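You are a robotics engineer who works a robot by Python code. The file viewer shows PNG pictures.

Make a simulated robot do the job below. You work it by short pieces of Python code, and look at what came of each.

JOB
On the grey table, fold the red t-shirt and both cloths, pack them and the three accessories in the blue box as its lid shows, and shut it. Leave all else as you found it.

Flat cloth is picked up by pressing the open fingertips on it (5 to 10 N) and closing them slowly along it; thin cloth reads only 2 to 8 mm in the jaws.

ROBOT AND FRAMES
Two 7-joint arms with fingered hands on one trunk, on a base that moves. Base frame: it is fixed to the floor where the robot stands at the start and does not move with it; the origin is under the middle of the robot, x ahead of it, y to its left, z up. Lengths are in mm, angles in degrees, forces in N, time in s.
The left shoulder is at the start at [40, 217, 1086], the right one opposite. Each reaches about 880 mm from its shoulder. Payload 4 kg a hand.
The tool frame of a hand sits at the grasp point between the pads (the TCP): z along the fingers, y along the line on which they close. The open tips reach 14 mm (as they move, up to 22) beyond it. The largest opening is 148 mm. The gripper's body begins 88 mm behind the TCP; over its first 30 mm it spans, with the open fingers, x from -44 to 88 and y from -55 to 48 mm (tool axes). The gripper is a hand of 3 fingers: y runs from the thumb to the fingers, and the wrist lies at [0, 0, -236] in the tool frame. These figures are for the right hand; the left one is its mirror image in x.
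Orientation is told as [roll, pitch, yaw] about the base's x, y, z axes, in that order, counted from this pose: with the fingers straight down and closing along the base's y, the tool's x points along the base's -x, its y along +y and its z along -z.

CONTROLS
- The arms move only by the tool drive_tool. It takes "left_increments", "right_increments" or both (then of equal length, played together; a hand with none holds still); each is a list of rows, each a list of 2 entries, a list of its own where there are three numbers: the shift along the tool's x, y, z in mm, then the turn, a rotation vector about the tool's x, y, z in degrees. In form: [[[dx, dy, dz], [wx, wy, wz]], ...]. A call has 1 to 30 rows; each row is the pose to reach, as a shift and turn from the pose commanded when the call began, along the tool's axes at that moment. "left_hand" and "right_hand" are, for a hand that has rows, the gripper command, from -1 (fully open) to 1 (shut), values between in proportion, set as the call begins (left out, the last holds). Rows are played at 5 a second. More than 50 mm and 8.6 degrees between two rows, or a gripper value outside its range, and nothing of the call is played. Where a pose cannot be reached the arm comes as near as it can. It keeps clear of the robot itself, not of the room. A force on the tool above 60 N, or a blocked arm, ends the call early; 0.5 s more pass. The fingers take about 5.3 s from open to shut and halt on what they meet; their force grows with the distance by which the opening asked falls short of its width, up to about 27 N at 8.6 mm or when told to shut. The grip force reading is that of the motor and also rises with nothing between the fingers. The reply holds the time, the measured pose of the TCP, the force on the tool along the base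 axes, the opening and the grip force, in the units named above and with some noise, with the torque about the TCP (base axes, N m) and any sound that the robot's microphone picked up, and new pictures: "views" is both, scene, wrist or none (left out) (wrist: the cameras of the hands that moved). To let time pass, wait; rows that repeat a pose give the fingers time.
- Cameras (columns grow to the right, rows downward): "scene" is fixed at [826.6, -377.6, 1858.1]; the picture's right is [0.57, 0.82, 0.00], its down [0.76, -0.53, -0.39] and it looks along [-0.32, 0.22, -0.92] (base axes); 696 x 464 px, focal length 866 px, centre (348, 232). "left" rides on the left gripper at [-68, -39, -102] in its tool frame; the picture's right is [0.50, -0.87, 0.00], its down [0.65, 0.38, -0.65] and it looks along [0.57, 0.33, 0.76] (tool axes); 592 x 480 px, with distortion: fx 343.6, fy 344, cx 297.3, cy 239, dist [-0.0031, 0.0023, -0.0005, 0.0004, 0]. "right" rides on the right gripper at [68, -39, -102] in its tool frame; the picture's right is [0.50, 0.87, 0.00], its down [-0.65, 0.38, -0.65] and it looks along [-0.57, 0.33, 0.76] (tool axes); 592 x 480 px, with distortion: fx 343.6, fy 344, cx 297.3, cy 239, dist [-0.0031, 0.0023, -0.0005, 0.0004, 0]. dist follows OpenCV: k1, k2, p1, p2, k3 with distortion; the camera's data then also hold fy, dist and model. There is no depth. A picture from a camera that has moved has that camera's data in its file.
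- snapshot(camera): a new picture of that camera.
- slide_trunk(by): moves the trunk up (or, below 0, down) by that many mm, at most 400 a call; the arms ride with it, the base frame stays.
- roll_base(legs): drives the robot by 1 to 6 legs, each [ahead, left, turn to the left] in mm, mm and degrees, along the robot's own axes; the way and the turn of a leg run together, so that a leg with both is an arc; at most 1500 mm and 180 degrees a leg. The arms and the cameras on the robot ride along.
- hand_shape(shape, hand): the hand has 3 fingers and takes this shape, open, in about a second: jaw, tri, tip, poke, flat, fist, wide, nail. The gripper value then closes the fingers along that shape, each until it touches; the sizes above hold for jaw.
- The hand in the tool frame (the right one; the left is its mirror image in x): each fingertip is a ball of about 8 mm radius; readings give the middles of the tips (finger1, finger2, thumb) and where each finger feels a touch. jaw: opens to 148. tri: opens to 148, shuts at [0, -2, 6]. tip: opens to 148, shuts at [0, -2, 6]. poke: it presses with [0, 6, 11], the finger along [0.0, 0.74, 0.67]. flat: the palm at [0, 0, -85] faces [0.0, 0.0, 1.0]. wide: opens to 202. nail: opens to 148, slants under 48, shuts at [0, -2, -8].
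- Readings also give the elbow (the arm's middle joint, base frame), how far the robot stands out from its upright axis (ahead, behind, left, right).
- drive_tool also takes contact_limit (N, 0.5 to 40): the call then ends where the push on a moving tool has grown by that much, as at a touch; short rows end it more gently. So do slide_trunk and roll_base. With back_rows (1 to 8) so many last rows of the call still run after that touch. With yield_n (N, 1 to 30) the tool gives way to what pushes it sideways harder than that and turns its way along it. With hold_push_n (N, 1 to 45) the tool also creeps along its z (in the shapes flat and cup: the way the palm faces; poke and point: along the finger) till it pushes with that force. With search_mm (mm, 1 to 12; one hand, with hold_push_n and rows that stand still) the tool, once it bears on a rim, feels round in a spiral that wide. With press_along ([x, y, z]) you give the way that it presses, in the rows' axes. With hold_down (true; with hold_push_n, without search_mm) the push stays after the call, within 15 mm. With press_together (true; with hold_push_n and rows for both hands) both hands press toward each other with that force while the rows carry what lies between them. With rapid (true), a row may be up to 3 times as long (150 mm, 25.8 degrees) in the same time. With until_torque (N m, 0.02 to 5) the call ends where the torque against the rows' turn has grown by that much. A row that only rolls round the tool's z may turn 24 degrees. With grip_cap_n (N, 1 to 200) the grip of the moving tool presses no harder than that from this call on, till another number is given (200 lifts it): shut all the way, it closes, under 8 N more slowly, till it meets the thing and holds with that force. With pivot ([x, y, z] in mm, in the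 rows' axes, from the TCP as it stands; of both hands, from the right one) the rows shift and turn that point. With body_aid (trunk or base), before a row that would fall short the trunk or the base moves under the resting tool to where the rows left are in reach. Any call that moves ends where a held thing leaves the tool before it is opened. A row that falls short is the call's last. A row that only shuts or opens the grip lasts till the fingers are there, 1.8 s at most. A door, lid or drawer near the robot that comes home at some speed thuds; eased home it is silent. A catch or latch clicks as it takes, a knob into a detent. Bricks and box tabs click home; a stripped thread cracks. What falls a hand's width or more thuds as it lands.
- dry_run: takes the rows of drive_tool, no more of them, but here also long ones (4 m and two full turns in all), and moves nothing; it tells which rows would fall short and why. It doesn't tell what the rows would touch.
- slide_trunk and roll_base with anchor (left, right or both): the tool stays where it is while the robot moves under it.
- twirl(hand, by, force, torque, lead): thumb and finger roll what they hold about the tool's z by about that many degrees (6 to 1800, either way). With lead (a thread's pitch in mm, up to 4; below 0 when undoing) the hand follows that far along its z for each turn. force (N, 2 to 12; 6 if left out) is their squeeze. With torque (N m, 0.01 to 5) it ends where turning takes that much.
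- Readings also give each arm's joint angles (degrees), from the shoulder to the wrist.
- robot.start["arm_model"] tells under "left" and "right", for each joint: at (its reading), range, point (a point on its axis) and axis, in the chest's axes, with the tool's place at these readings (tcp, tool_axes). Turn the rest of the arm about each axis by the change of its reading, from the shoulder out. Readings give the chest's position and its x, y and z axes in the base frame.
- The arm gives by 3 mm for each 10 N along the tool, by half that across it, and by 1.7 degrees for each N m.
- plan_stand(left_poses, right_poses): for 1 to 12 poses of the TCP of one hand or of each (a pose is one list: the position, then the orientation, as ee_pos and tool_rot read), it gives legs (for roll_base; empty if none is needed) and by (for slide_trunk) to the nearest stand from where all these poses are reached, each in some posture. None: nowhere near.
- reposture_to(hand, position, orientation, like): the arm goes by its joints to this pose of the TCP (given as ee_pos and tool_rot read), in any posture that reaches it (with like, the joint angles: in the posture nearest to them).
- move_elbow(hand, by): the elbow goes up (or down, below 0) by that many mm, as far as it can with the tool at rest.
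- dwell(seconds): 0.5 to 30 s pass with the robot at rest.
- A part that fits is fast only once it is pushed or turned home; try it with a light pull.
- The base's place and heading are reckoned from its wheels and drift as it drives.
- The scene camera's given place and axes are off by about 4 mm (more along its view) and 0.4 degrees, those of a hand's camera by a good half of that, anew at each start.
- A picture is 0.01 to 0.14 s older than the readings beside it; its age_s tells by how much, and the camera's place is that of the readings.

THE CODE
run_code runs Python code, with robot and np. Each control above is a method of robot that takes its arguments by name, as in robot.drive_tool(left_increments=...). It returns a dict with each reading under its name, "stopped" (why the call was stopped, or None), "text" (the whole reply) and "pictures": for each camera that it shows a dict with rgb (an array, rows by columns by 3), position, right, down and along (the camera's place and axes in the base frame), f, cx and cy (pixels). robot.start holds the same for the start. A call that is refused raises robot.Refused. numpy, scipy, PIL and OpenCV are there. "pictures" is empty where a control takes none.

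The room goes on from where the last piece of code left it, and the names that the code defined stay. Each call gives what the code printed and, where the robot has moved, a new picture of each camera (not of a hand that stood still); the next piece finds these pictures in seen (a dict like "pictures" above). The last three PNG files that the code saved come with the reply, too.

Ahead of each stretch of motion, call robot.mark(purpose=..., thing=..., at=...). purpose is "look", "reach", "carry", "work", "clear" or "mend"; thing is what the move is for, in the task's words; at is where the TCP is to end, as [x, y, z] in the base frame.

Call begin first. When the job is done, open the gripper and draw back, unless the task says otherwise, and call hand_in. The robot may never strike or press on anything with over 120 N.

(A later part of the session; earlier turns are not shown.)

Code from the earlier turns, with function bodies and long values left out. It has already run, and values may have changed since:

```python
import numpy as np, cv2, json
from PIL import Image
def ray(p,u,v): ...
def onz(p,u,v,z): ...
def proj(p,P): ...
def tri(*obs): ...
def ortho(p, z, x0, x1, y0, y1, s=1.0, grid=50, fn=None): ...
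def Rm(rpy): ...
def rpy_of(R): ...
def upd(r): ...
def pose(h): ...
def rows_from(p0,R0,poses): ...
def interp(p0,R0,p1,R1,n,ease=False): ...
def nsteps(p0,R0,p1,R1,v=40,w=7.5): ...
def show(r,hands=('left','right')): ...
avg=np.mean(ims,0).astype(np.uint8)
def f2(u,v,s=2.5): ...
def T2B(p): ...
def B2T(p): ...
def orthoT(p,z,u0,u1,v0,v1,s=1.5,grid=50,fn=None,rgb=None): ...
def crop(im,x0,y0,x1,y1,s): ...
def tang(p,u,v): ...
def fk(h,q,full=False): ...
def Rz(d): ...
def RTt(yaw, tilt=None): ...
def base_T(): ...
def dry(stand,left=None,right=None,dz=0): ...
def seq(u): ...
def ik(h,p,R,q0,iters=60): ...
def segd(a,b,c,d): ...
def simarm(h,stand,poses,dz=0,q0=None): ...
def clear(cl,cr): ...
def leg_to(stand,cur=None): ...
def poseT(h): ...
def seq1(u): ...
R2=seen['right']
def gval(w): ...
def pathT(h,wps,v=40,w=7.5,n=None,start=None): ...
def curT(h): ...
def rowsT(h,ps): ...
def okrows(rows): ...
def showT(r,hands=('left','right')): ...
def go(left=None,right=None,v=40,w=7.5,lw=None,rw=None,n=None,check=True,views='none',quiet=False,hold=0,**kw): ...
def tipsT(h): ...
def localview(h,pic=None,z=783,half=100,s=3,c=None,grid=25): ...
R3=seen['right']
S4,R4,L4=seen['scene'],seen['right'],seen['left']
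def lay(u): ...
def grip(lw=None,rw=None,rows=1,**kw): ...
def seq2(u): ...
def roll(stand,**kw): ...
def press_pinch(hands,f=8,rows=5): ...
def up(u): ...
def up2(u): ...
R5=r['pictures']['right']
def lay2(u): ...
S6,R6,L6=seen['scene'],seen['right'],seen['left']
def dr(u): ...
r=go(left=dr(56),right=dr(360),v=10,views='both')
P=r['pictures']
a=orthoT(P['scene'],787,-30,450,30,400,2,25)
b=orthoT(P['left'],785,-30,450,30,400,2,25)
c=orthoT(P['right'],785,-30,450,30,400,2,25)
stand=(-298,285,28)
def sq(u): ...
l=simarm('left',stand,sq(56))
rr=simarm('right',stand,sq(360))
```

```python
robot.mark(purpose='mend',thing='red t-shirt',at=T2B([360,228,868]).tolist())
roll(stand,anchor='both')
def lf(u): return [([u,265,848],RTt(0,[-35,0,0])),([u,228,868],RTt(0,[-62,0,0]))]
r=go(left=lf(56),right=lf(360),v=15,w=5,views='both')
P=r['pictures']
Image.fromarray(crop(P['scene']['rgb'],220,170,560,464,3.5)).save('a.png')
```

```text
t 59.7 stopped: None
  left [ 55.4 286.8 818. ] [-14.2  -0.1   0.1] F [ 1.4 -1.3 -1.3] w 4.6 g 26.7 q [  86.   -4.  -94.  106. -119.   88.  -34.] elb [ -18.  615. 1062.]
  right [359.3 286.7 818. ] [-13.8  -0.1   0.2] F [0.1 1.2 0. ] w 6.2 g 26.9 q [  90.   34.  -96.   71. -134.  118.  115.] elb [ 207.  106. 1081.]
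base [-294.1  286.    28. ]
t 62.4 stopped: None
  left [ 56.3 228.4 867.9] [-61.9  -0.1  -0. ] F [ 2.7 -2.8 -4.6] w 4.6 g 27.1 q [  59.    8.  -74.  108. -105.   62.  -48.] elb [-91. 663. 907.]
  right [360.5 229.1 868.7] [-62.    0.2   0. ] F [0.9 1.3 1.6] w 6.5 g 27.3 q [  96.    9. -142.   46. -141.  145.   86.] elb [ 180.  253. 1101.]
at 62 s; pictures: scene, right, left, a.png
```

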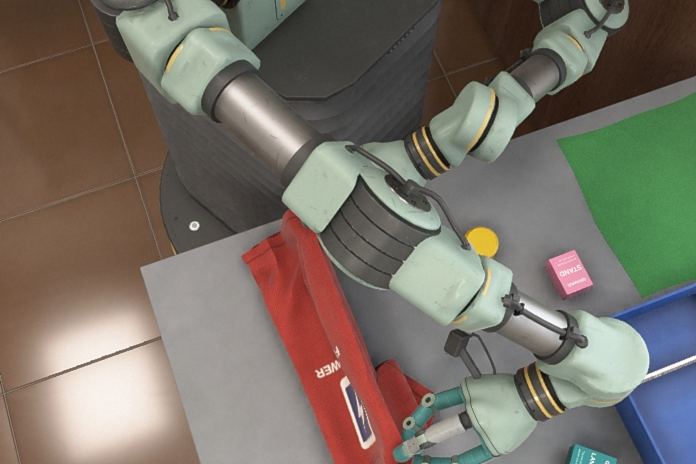

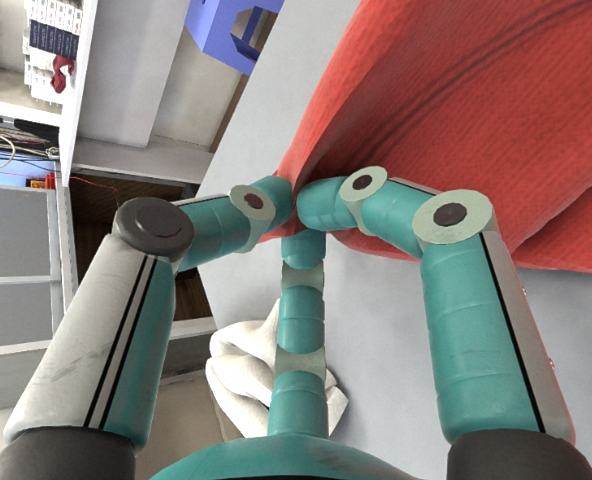

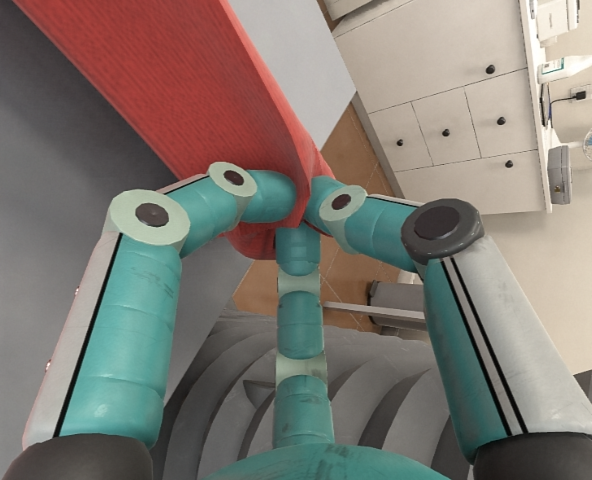

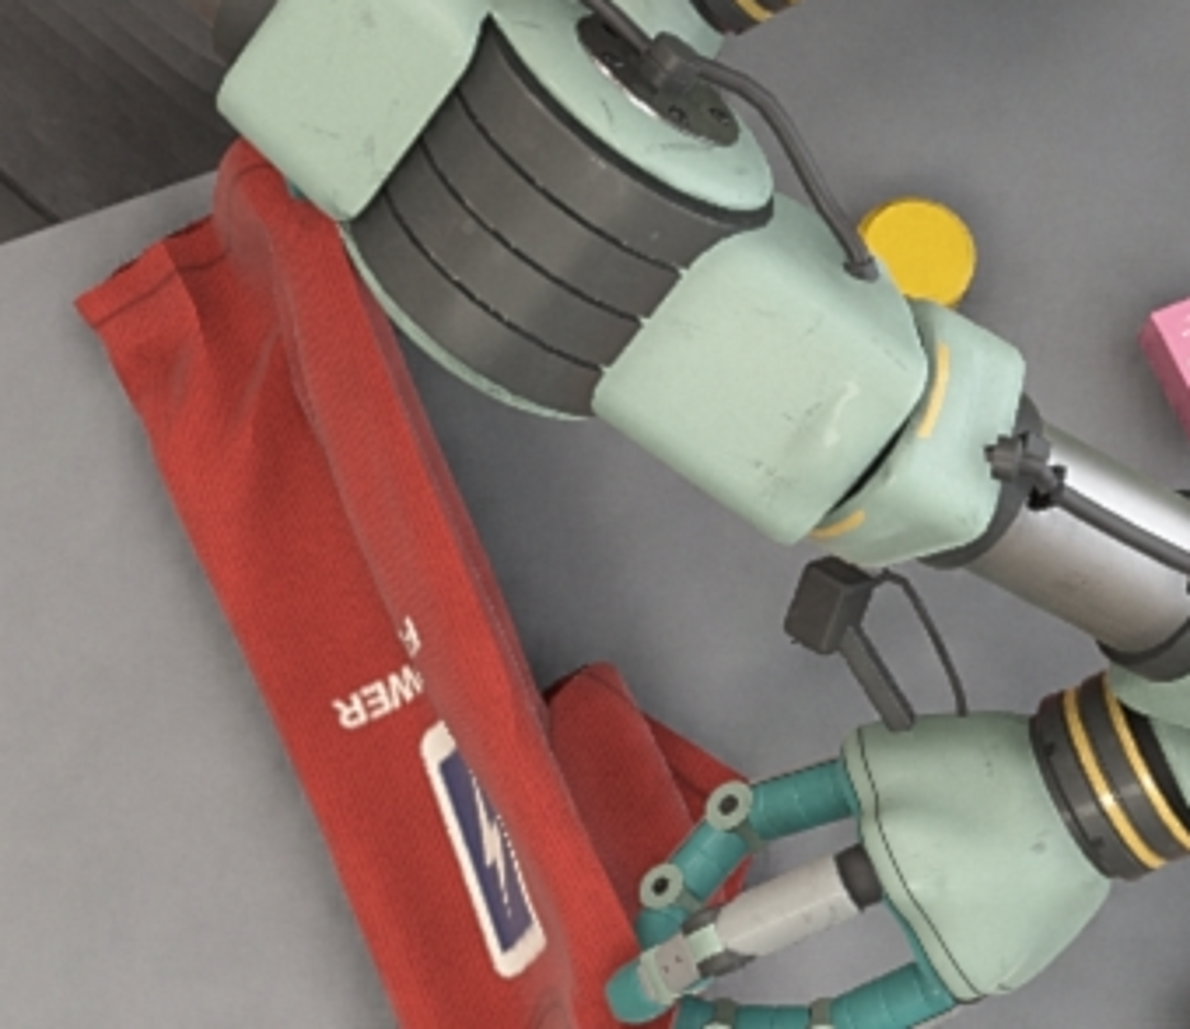

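```python
S7,R7,L7=seen['scene'],seen['right'],seen['left']
a=orthoT(S7,790,-30,450,60,400,2.2,25)
b=orthoT(L7,790,-30,450,60,400,2.2,25);c=orthoT(R7,790,-30,450,60,400,2.2,25);b[:528]=c[:528]
Image.fromarray(np.hstack([a,b])).save('a.png')
for uv in [(13,0),(100,92),(185,180)]:
    print('L',uv,[B2T(onz(L7,*uv,z)) for z in (782,800,815)])
for uv in [(335,267),(360,325),(377,375)]:
    print('S',uv,[B2T(onz(S7,*uv,z)) for z in (782,800,815)])
```

```text
L (13, 0) [array([164.6, 206. , 782. ]), array([160.2, 216. , 800. ]), array([156.6, 224.3, 815. ])]
L (100, 92) [array([124.3, 205.2, 782. ]), array([124.3, 215.3, 800. ]), array([124.2, 223.6, 815. ])]
L (185, 180) [array([ 69.3, 203.2, 782. ]), array([ 75.1, 213.5, 800. ]), array([ 80. , 222.1, 815. ])]
S (335, 267) [array([ 93.4, 240.2, 782. ]), array([ 99.8, 238.1, 800. ]), array([105.1, 236.3, 815. ])]
S (360, 325) [array([179.7, 242.1, 782. ]), array([184.6, 239.9, 800. ]), array([188.7, 238.1, 815. ])]
S (377, 375) [array([248.3, 238.2, 782. ]), array([252.1, 236.1, 800. ]), array([255.3, 234.3, 815. ])]
at 62 s; pictures: a.png
```

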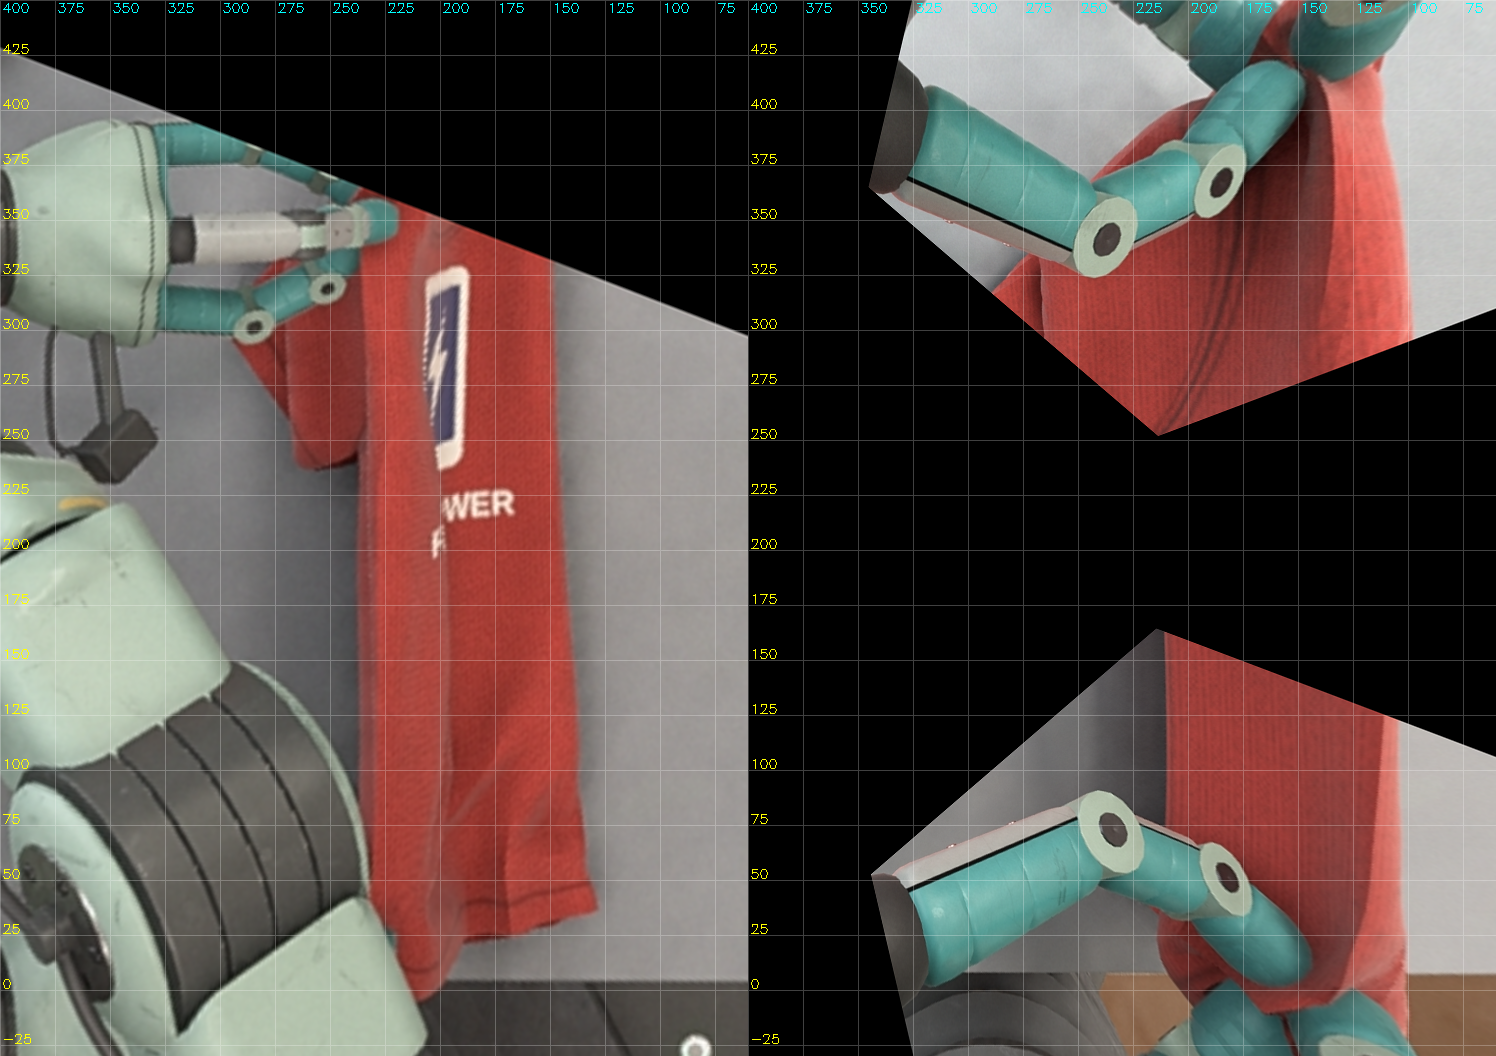

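```python
robot.mark(purpose='mend',thing='red t-shirt',at=T2B([358,120,978]).tolist())
r=go(left=[([57,195,915],RTt(0,[-56,0,0])),([57,120,943],RTt(0,[-48,0,0]))],right=[([359,195,940],RTt(0,[-56,0,0])),([358,120,978],RTt(0,[-48,0,0]))],v=15,w=5,views='both')
P=r['pictures']
Image.fromarray(crop(P['scene']['rgb'],150,170,490,464,3.5)).save('a.png')
```

```text
t 65.8 stopped: None
  left [ 57.2 120.6 942.9] [-47.9  -0.1   0. ] F [ 2.7 -2.9 -3.4] w 4.6 g 27.0 q [  78.  -14.  -77.  101. -113.   71.  -27.] elb [  -7.  556. 1023.]
  right [357.6 120.3 977.8] [-48.   -0.1   0. ] F [1.3 0.7 0.5] w 6.5 g 26.7 q [ 119.   33. -137.   77. -140.  142.   91.] elb [ 181.   89. 1222.]
at 66 s; pictures: scene, right, left, a.png
```

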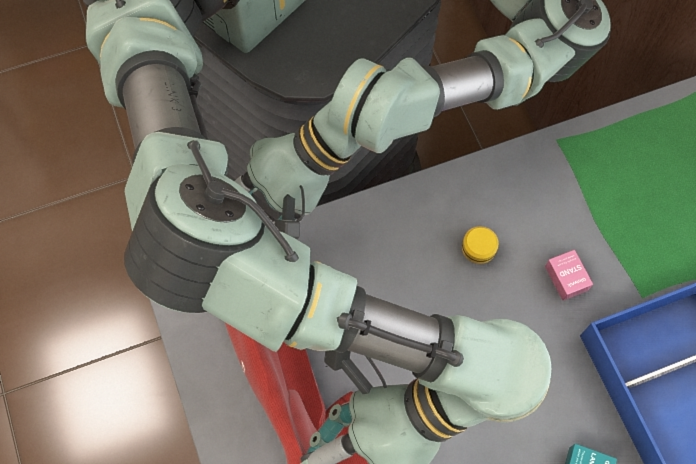

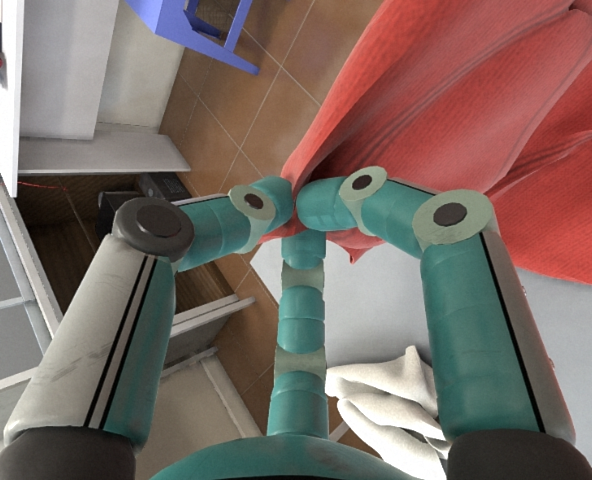

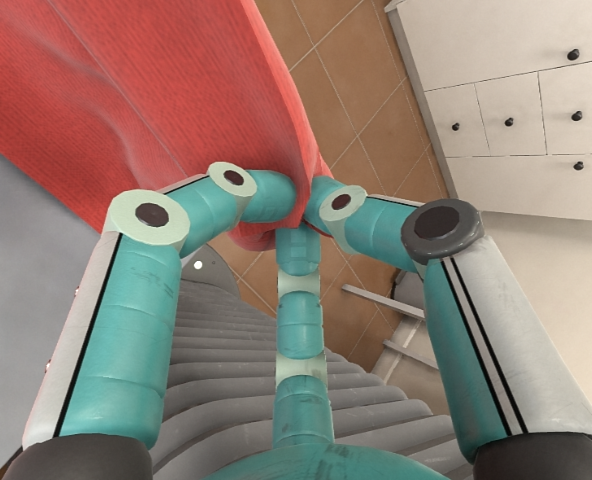

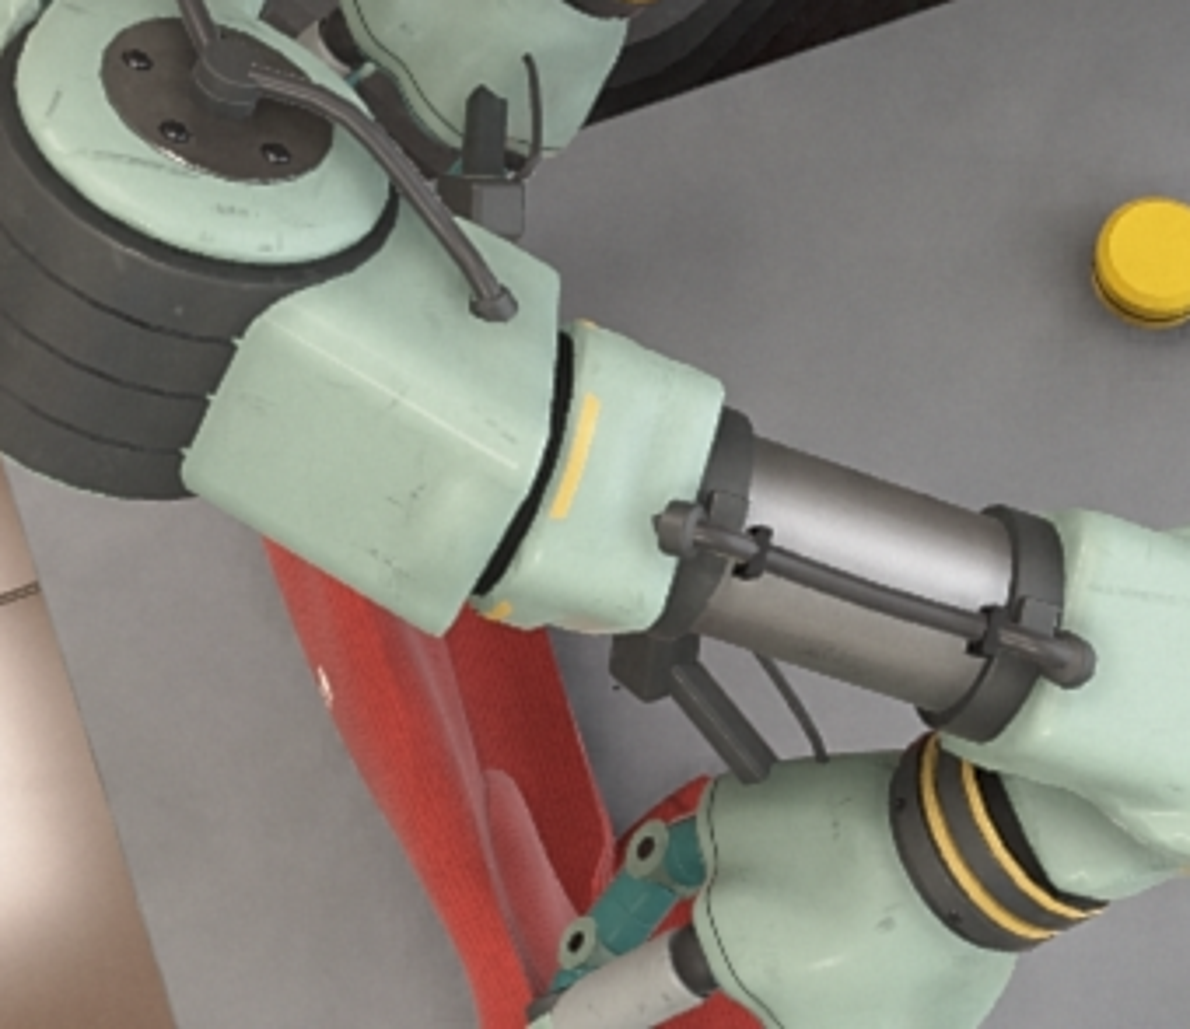

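```python
S8,R8,L8=seen['scene'],seen['right'],seen['left']
Image.fromarray(crop(R8['rgb'],300,0,592,300,4)).save('a.png')
Image.fromarray(crop(L8['rgb'],0,0,340,270,3.5)).save('b.png')
print(B2T(R8['position']))
for uv in [(569,9),(591,16),(590,58),(545,115),(508,170),(483,194),(591,133),(497,188),(591,285),(354,263)]:
    print('R',uv,[B2T(onz(R8,*uv,z)) for z in (785,820,860)])
for uv in [(293,391),(299,398),(312,432),(307,350),(325,412)]:
    print('S',uv,[B2T(onz(S8,*uv,z)) for z in (785,820,860)])
for uv in [(0,155),(100,232),(40,0),(185,172)]:
    print('L',uv,[B2T(onz(L8,*uv,z)) for z in (785,860,890)])
```

```text
[ 289.2  170.2 1075.3]
R (569, 9) [array([233. ,  89.4, 785. ]), array([239.8,  99.1, 820. ]), array([247.5, 110.3, 860. ])]
R (591, 16) [array([230.7, 102.4, 785. ]), array([237.8, 110.6, 820. ]), array([245.8, 119.9, 860. ])]
R (590, 58) [array([246.9, 120. , 785. ]), array([252., 126., 820.]), array([257.8, 133. , 860. ])]
R (545, 115) [array([282.8, 126.3, 785. ]), array([283.6, 131.6, 820. ]), array([284.4, 137.7, 860. ])]
R (508, 170) [array([321.4, 136.6, 785. ]), array([317.5, 140.7, 820. ]), array([313.1, 145.3, 860. ])]
R (483, 194) [array([344.4, 137.3, 785. ]), array([337.7, 141.3, 820. ]), array([330.1, 145.8, 860. ])]
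R (591, 133) [array([276.2, 153.9, 785. ]), array([277.7, 155.9, 820. ]), array([279.5, 158.1, 860. ])]
R (497, 188) [array([334.9, 140.9, 785. ]), array([329.4, 144.4, 820. ]), array([323.1, 148.4, 860. ])]
R (591, 285) [array([341.1, 227.3, 785. ]), array([334.8, 220.4, 820. ]), array([327.7, 212.6, 860. ])]
R (354, 263) [array([471.9, 102.9, 785. ]), array([449.9, 111. , 820. ]), array([424.7, 120.3, 860. ])]
S (293, 391) [array([230.1, 132.5, 785. ]), array([238.1, 131.8, 820. ]), array([247.2, 131. , 860. ])]
S (299, 398) [array([241. , 136.5, 785. ]), array([248.6, 135.7, 820. ]), array([257.4, 134.8, 860. ])]
S (312, 432) [array([286.1, 137.2, 785. ]), array([292.3, 136.3, 820. ]), array([299.3, 135.4, 860. ])]
S (307, 350) [array([187. , 166.8, 785. ]), array([196.4, 165. , 820. ]), array([207.1, 162.9, 860. ])]
S (325, 412) [array([268.9, 160.6, 785. ]), array([275.6, 159. , 820. ]), array([283.3, 157.2, 860. ])]
L (0, 155) [array([130.1, 165.9, 785. ]), array([128.5, 167. , 860. ]), array([127.9, 167.5, 890. ])]
L (100, 232) [array([ 64.6, 164.3, 785. ]), array([ 82.3, 165.8, 860. ]), array([ 89.4, 166.5, 890. ])]
L (40, 0) [array([175.1,  89.7, 785. ]), array([160.3, 113.2, 860. ]), array([154.4, 122.6, 890. ])]
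L (185, 172) [array([ 54.1,  93.3, 785. ]), array([ 74.9, 115.8, 860. ]), array([ 83.2, 124.7, 890. ])]
at 66 s; pictures: a.png, b.png
```

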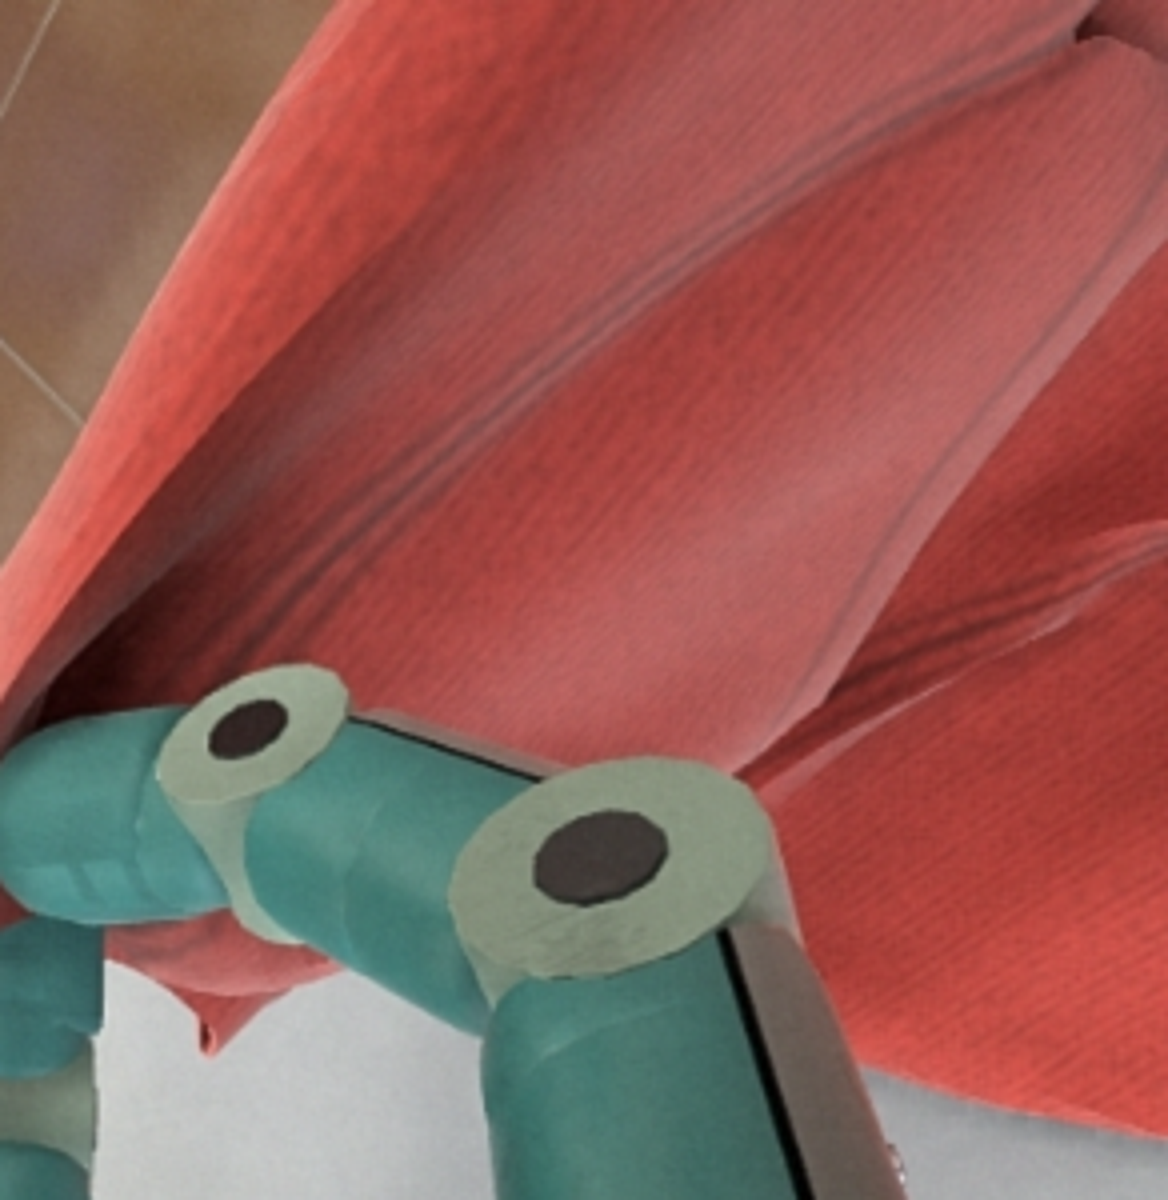

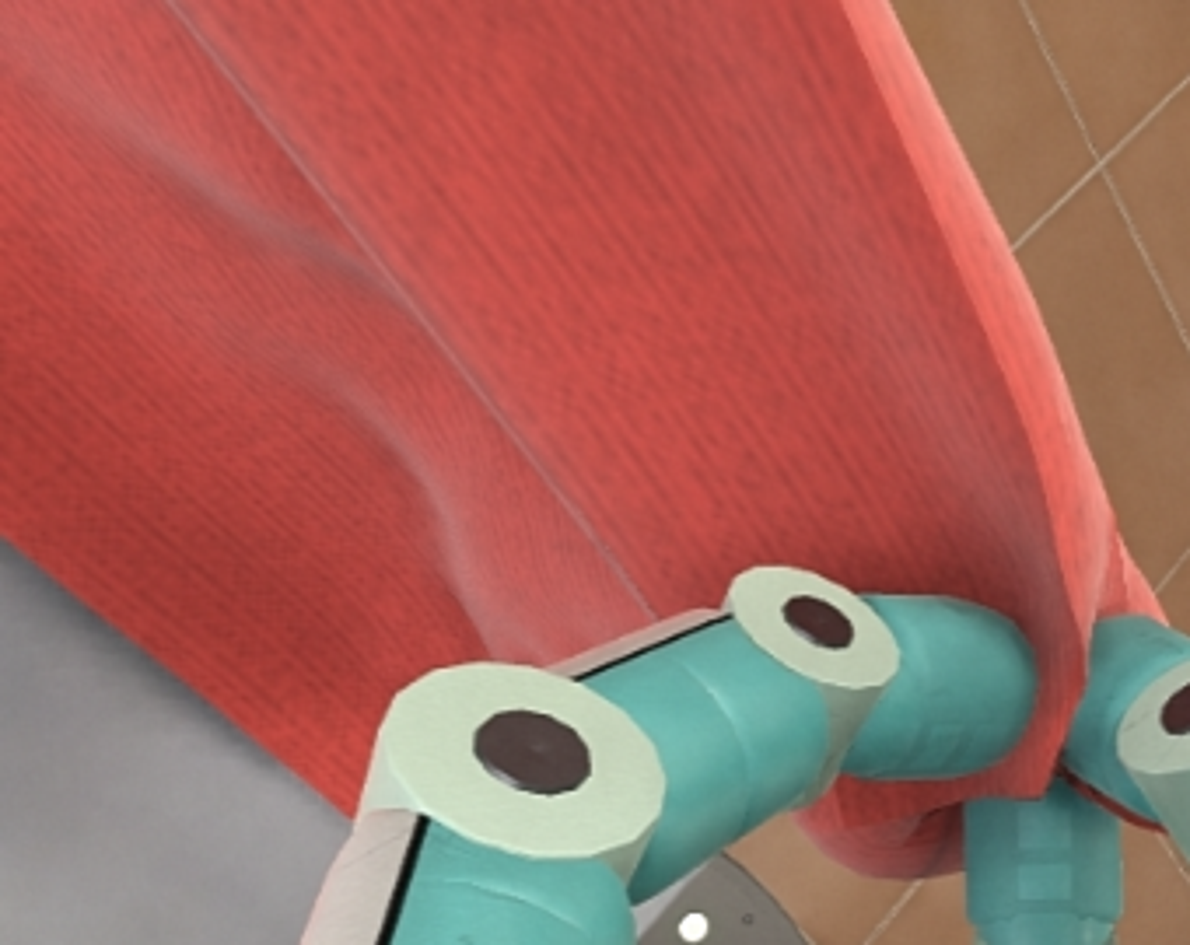

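```python
robot.mark(purpose='work',thing='red t-shirt',at=T2B([359,255,806]).tolist())
r=go(left=[([57,127,935],RTt(0,[-48,0,0])),([57,162,900],RTt(0,[-50,0,0])),([57,188,865],RTt(0,[-52,0,0]))],right=[([358,127,950],RTt(0,[-48,0,0])),([359,162,905],RTt(0,[-50,0,0])),([360,188,866],RTt(0,[-52,0,0]))],v=13,w=5,views='both')
P=r['pictures']
Image.fromarray(orthoT(P['scene'],790,-30,450,30,400,2.2,25)).save('a.png')
```

```text
t 69.1 stopped: None
  left [ 56.9 188.2 864.9] [-51.9  -0.1  -0. ] F [ 2.6 -2.7 -3.8] w 4.6 g 26.7 q [  67.   -1.  -80.  106. -113.   65.  -36.] elb [-49. 625. 948.]
  right [360.1 188.7 866.1] [-51.8   0.1   0.2] F [ 1.1 -0.   2. ] w 6.5 g 26.8 q [ 101.   23. -132.   64. -140.  138.   99.] elb [ 201.  171. 1132.]
at 69 s; pictures: scene, right, left, a.png
```

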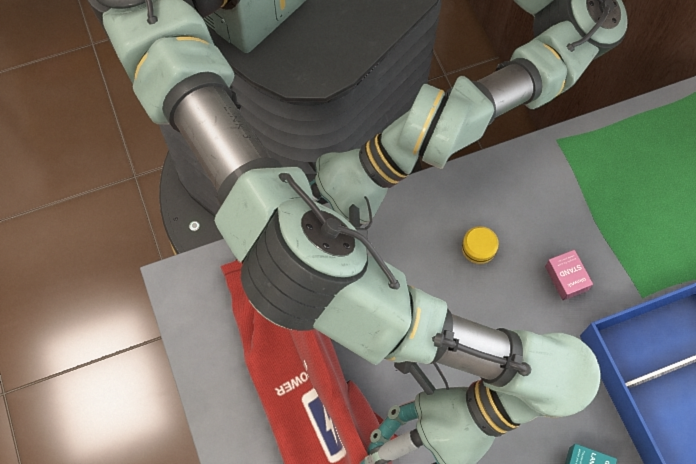

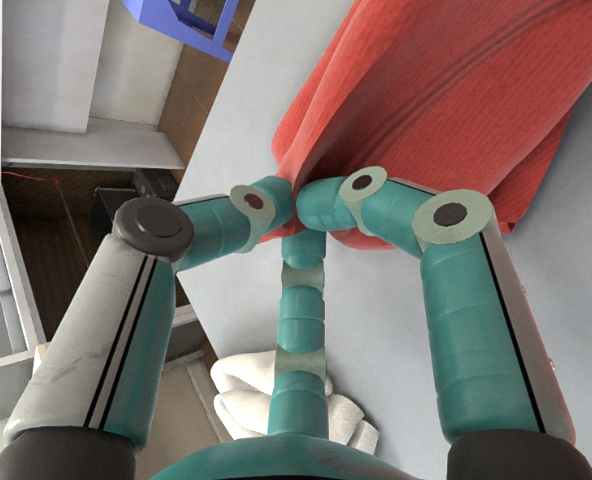

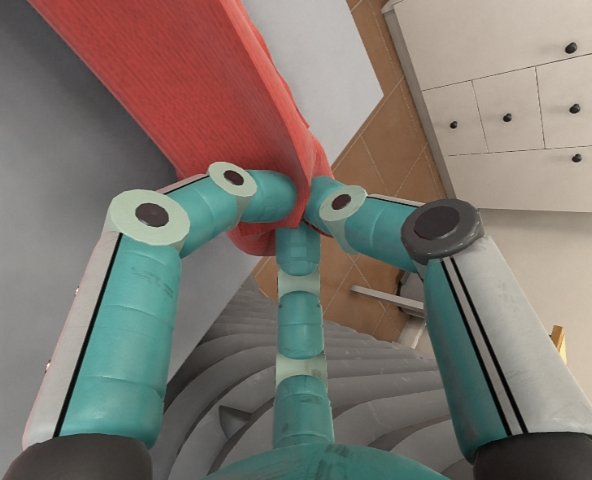

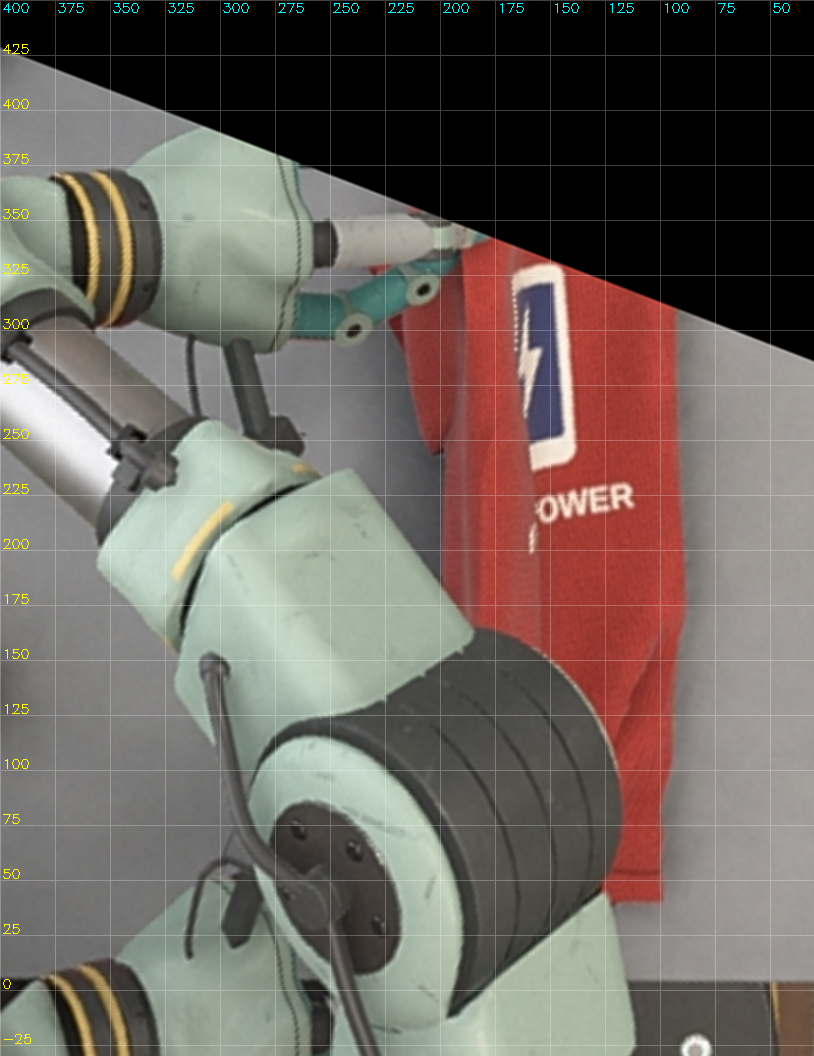

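```python
def lay3(u): return [([u,208,845],RTt(0,[-55,0,0])),([u,232,824],RTt(0,[-52,0,0])),([u,254,808],RTt(0,[-36,0,0]))]
r=go(left=lay3(57),right=lay3(360),v=11,w=4,views='both')
P=r['pictures']
a=orthoT(P['scene'],787,-30,450,30,400,2,25)
b=orthoT(P['left'],785,-30,450,30,400,2,25);c=orthoT(P['right'],785,-30,450,30,400,2,25);b[:480]=c[:480]
Image.fromarray(np.hstack([a,b])).save('a.png')
```

```text
t 71.8 stopped: None
  left [ 57.5 254.7 807.4] [-36.1  -0.1   0.2] F [ 2.2 -2.7 -2.7] w 4.6 g 26.7 q [  72.    3.  -88.  107. -117.   73.  -38.] elb [-50. 651. 978.]
  right [359.9 253.7 808.1] [-36.   0.   0.] F [ 0.5 -0.2  1.2] w 6.5 g 26.8 q [  92.   23. -114.   60. -140.  129.  106.] elb [ 203.  172. 1087.]
at 72 s; pictures: scene, right, left, a.png
```

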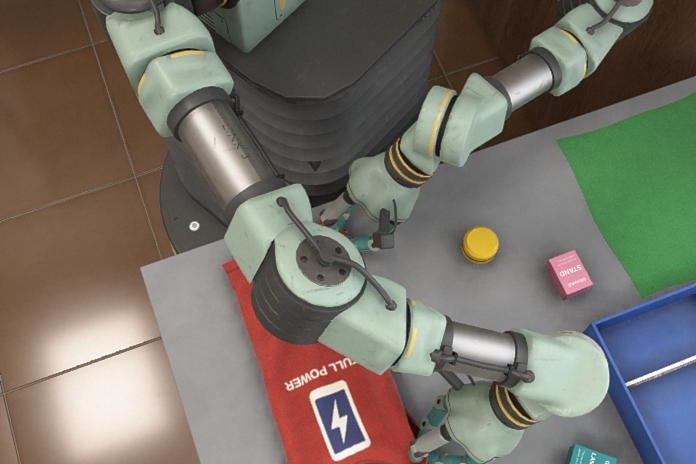

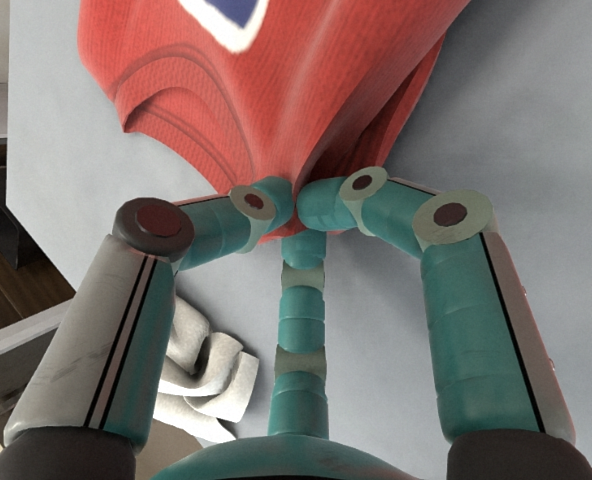

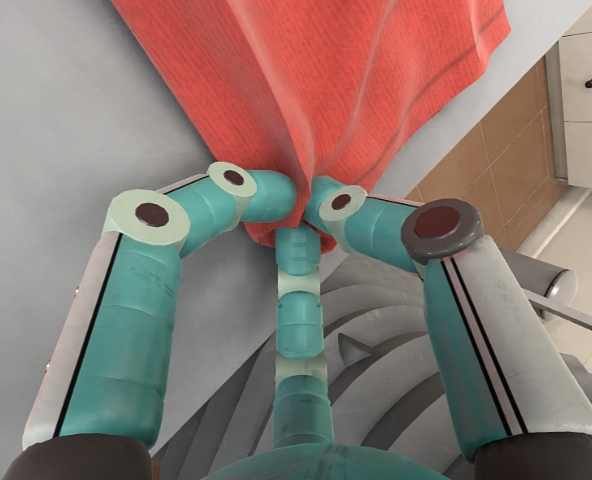

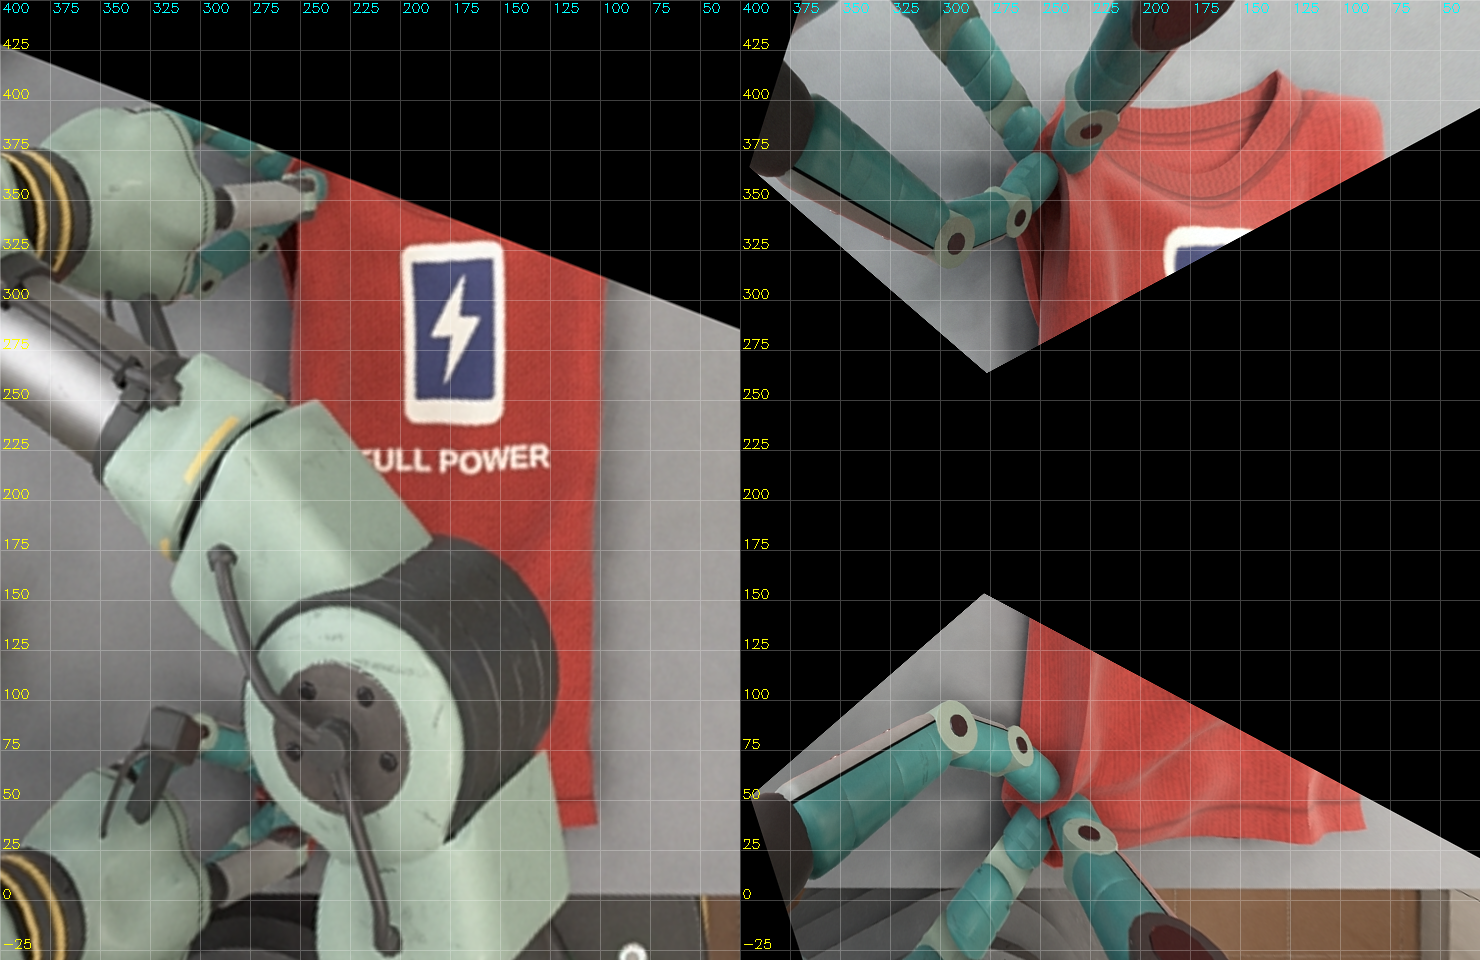

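```python
r=go(left=[([55,268,806],RTt(0,[-20,0,0]))],right=[([360,264,807],RTt(0,[-20,0,0]))],v=10,w=5)
robot.mark(purpose='clear',thing='red t-shirt',at=T2B([360,285,890]).tolist())
grip(26,26)
r=go(left=[([55,276,835],RTt(0,[-16,0,0])),([70,360,930],RTt(0,[0,0,0]))],right=[([360,272,835],RTt(0,[-16,0,0])),([390,230,930],RTt(0,[0,0,0]))],lw=46,rw=46,v=24,views='both')
P=r['pictures']
a=orthoT(P['scene'],787,-30,450,30,400,2,25)
b=orthoT(P['left'],785,-30,450,30,400,2,25);c=orthoT(P['right'],785,-30,450,30,400,2,25);b[:480]=c[:480]
Image.fromarray(np.hstack([a,b])).save('a.png')
```

```text
t 73.2 stopped: None
  left [ 55.3 269.3 806.4] [-19.9   0.    0.2] F [ 1.6 -1.7 -1.7] w 4.6 g 27.0 q [  82.   -4.  -93.  106. -119.   83.  -33.] elb [ -22.  619. 1037.]
  right [360.  264.7 807. ] [-20.    0.1  -0. ] F [-0.6  0.2  0.4] w 6.5 g 27.3 q [  90.   33. -101.   69. -136.  120.  113.] elb [ 208.  112. 1081.]
t 74.4 stopped: None
  left [ 55.2 268.3 806. ] [-19.9   0.1   0.2] F [ 0.8 -1.7 -2.3] w 25.9 g 0.0 q [  82.   -4.  -93.  106. -119.   83.  -33.] elb [ -21.  617. 1037.]
  right [360.4 264.3 807.1] [-20.    0.1  -0. ] F [0.5 0.4 0.3] w 27.8 g 0.0 q [  90.   33. -101.   69. -136.  120.  113.] elb [ 208.  111. 1081.]
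t 76.6 stopped: None
  left [ 69.9 360.3 929.7] [0.1 0.1 0.2] F [-0.  -0.3 -1.5] w 45.1 g 0.1 q [ 106.   -3.  -92.  102. -106.  102.  -46.] elb [ -33.  621. 1189.]
  right [390.1 230.3 930.4] [-0.  -0.1 -0. ] F [ 1.   0.6 -1.1] w 45.6 g 0.0 q [ 100.   46.  -92.   71. -127.  120.  102.] elb [ 195.   28. 1133.]
at 77 s; pictures: scene, right, left, a.png
```

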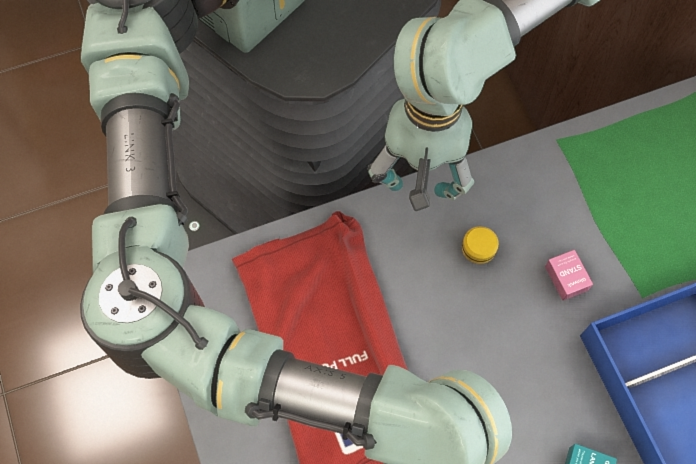

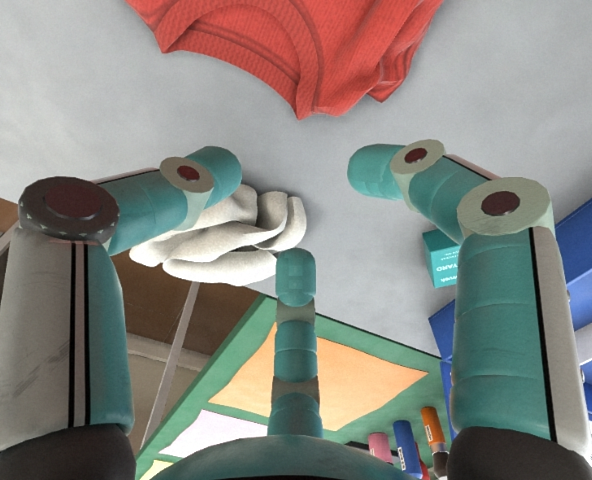

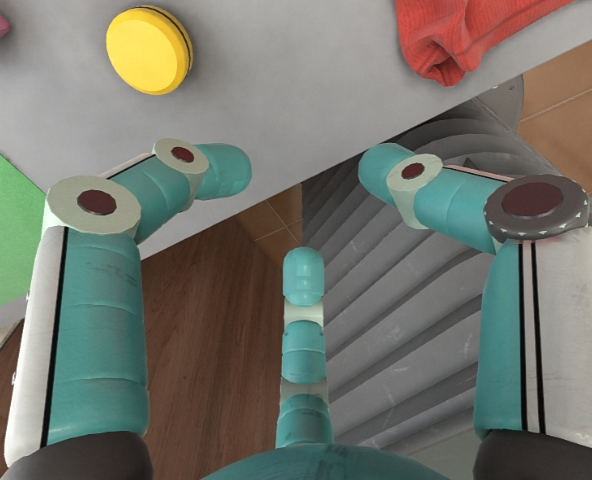

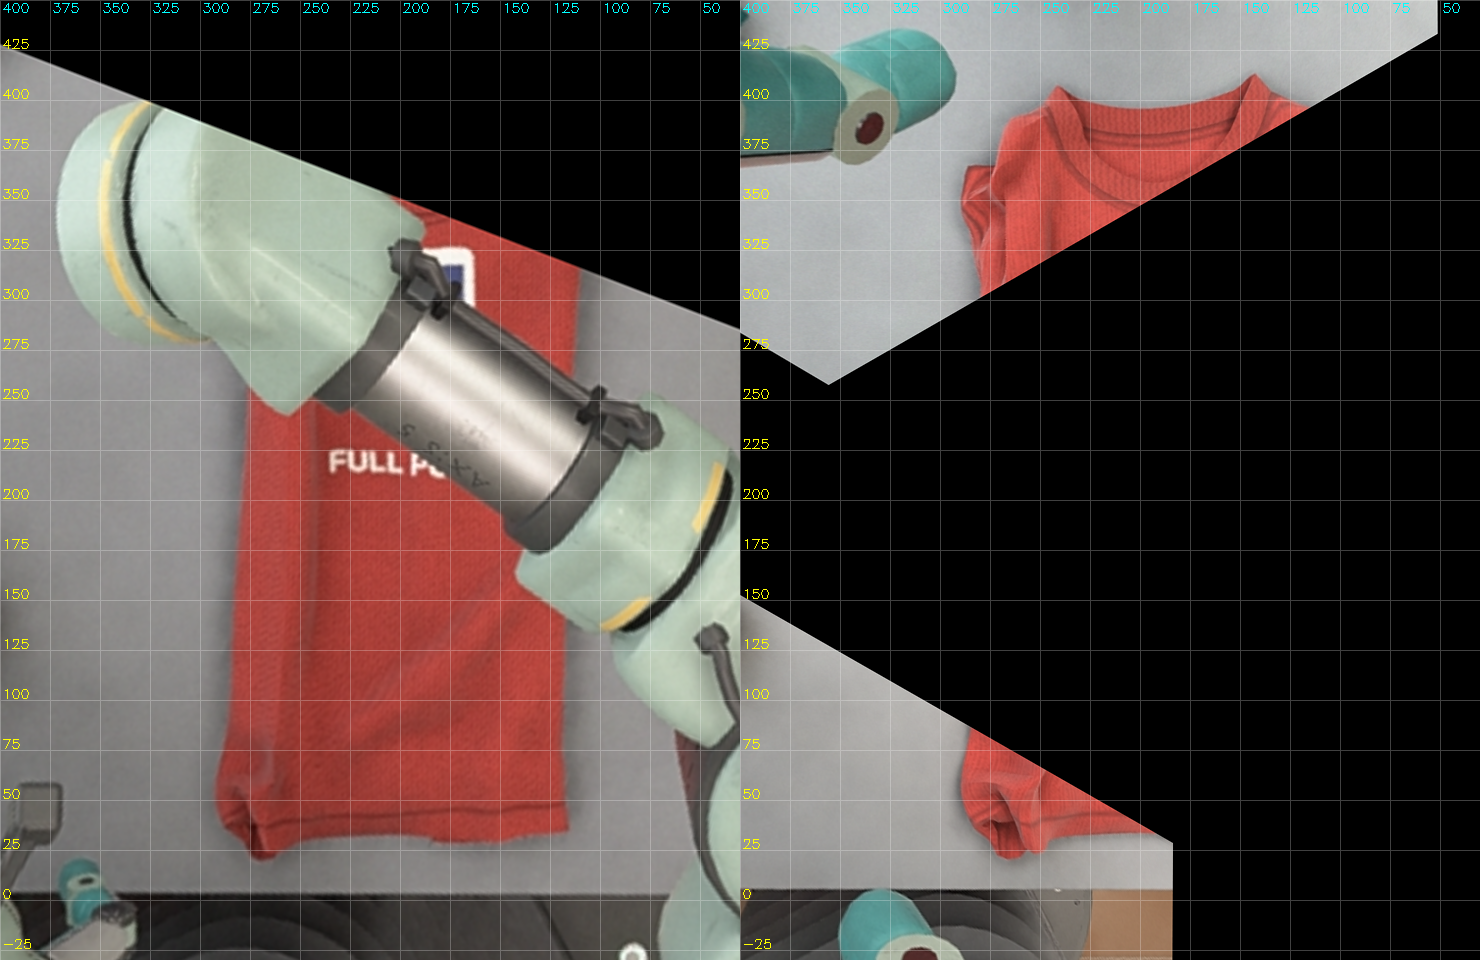

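```python
S9,R9,L9=seen['scene'],seen['right'],seen['left']
Image.fromarray(np.hstack([crop(R9['rgb'],280,0,460,135,4.5),crop(L9['rgb'],380,0,560,135,4.5)])).save('a.png')
ims=[crop(avg,95,120,225,220,5),crop(R2['rgb'],70,40,200,160,5)[:500],crop(R3['rgb'],160,270,390,410,650/230)[:395],crop(R4['rgb'],0,115,200,265,3.25),crop(R9['rgb'],120,170,320,300,3.25),crop(R5['rgb'],310,310,450,440,3.8)]
cv_=np.zeros((1000,1950,3),np.uint8)
for i,im in enumerate(ims):
    im=im[:500,:650];cv_[(i//3)*500:(i//3)*500+im.shape[0],(i%3)*650:(i%3)*650+im.shape[1]]=im
Image.fromarray(cv_[::-1,::-1]).save('b.png')
```

```text
at 77 s; pictures: a.png, b.png
```

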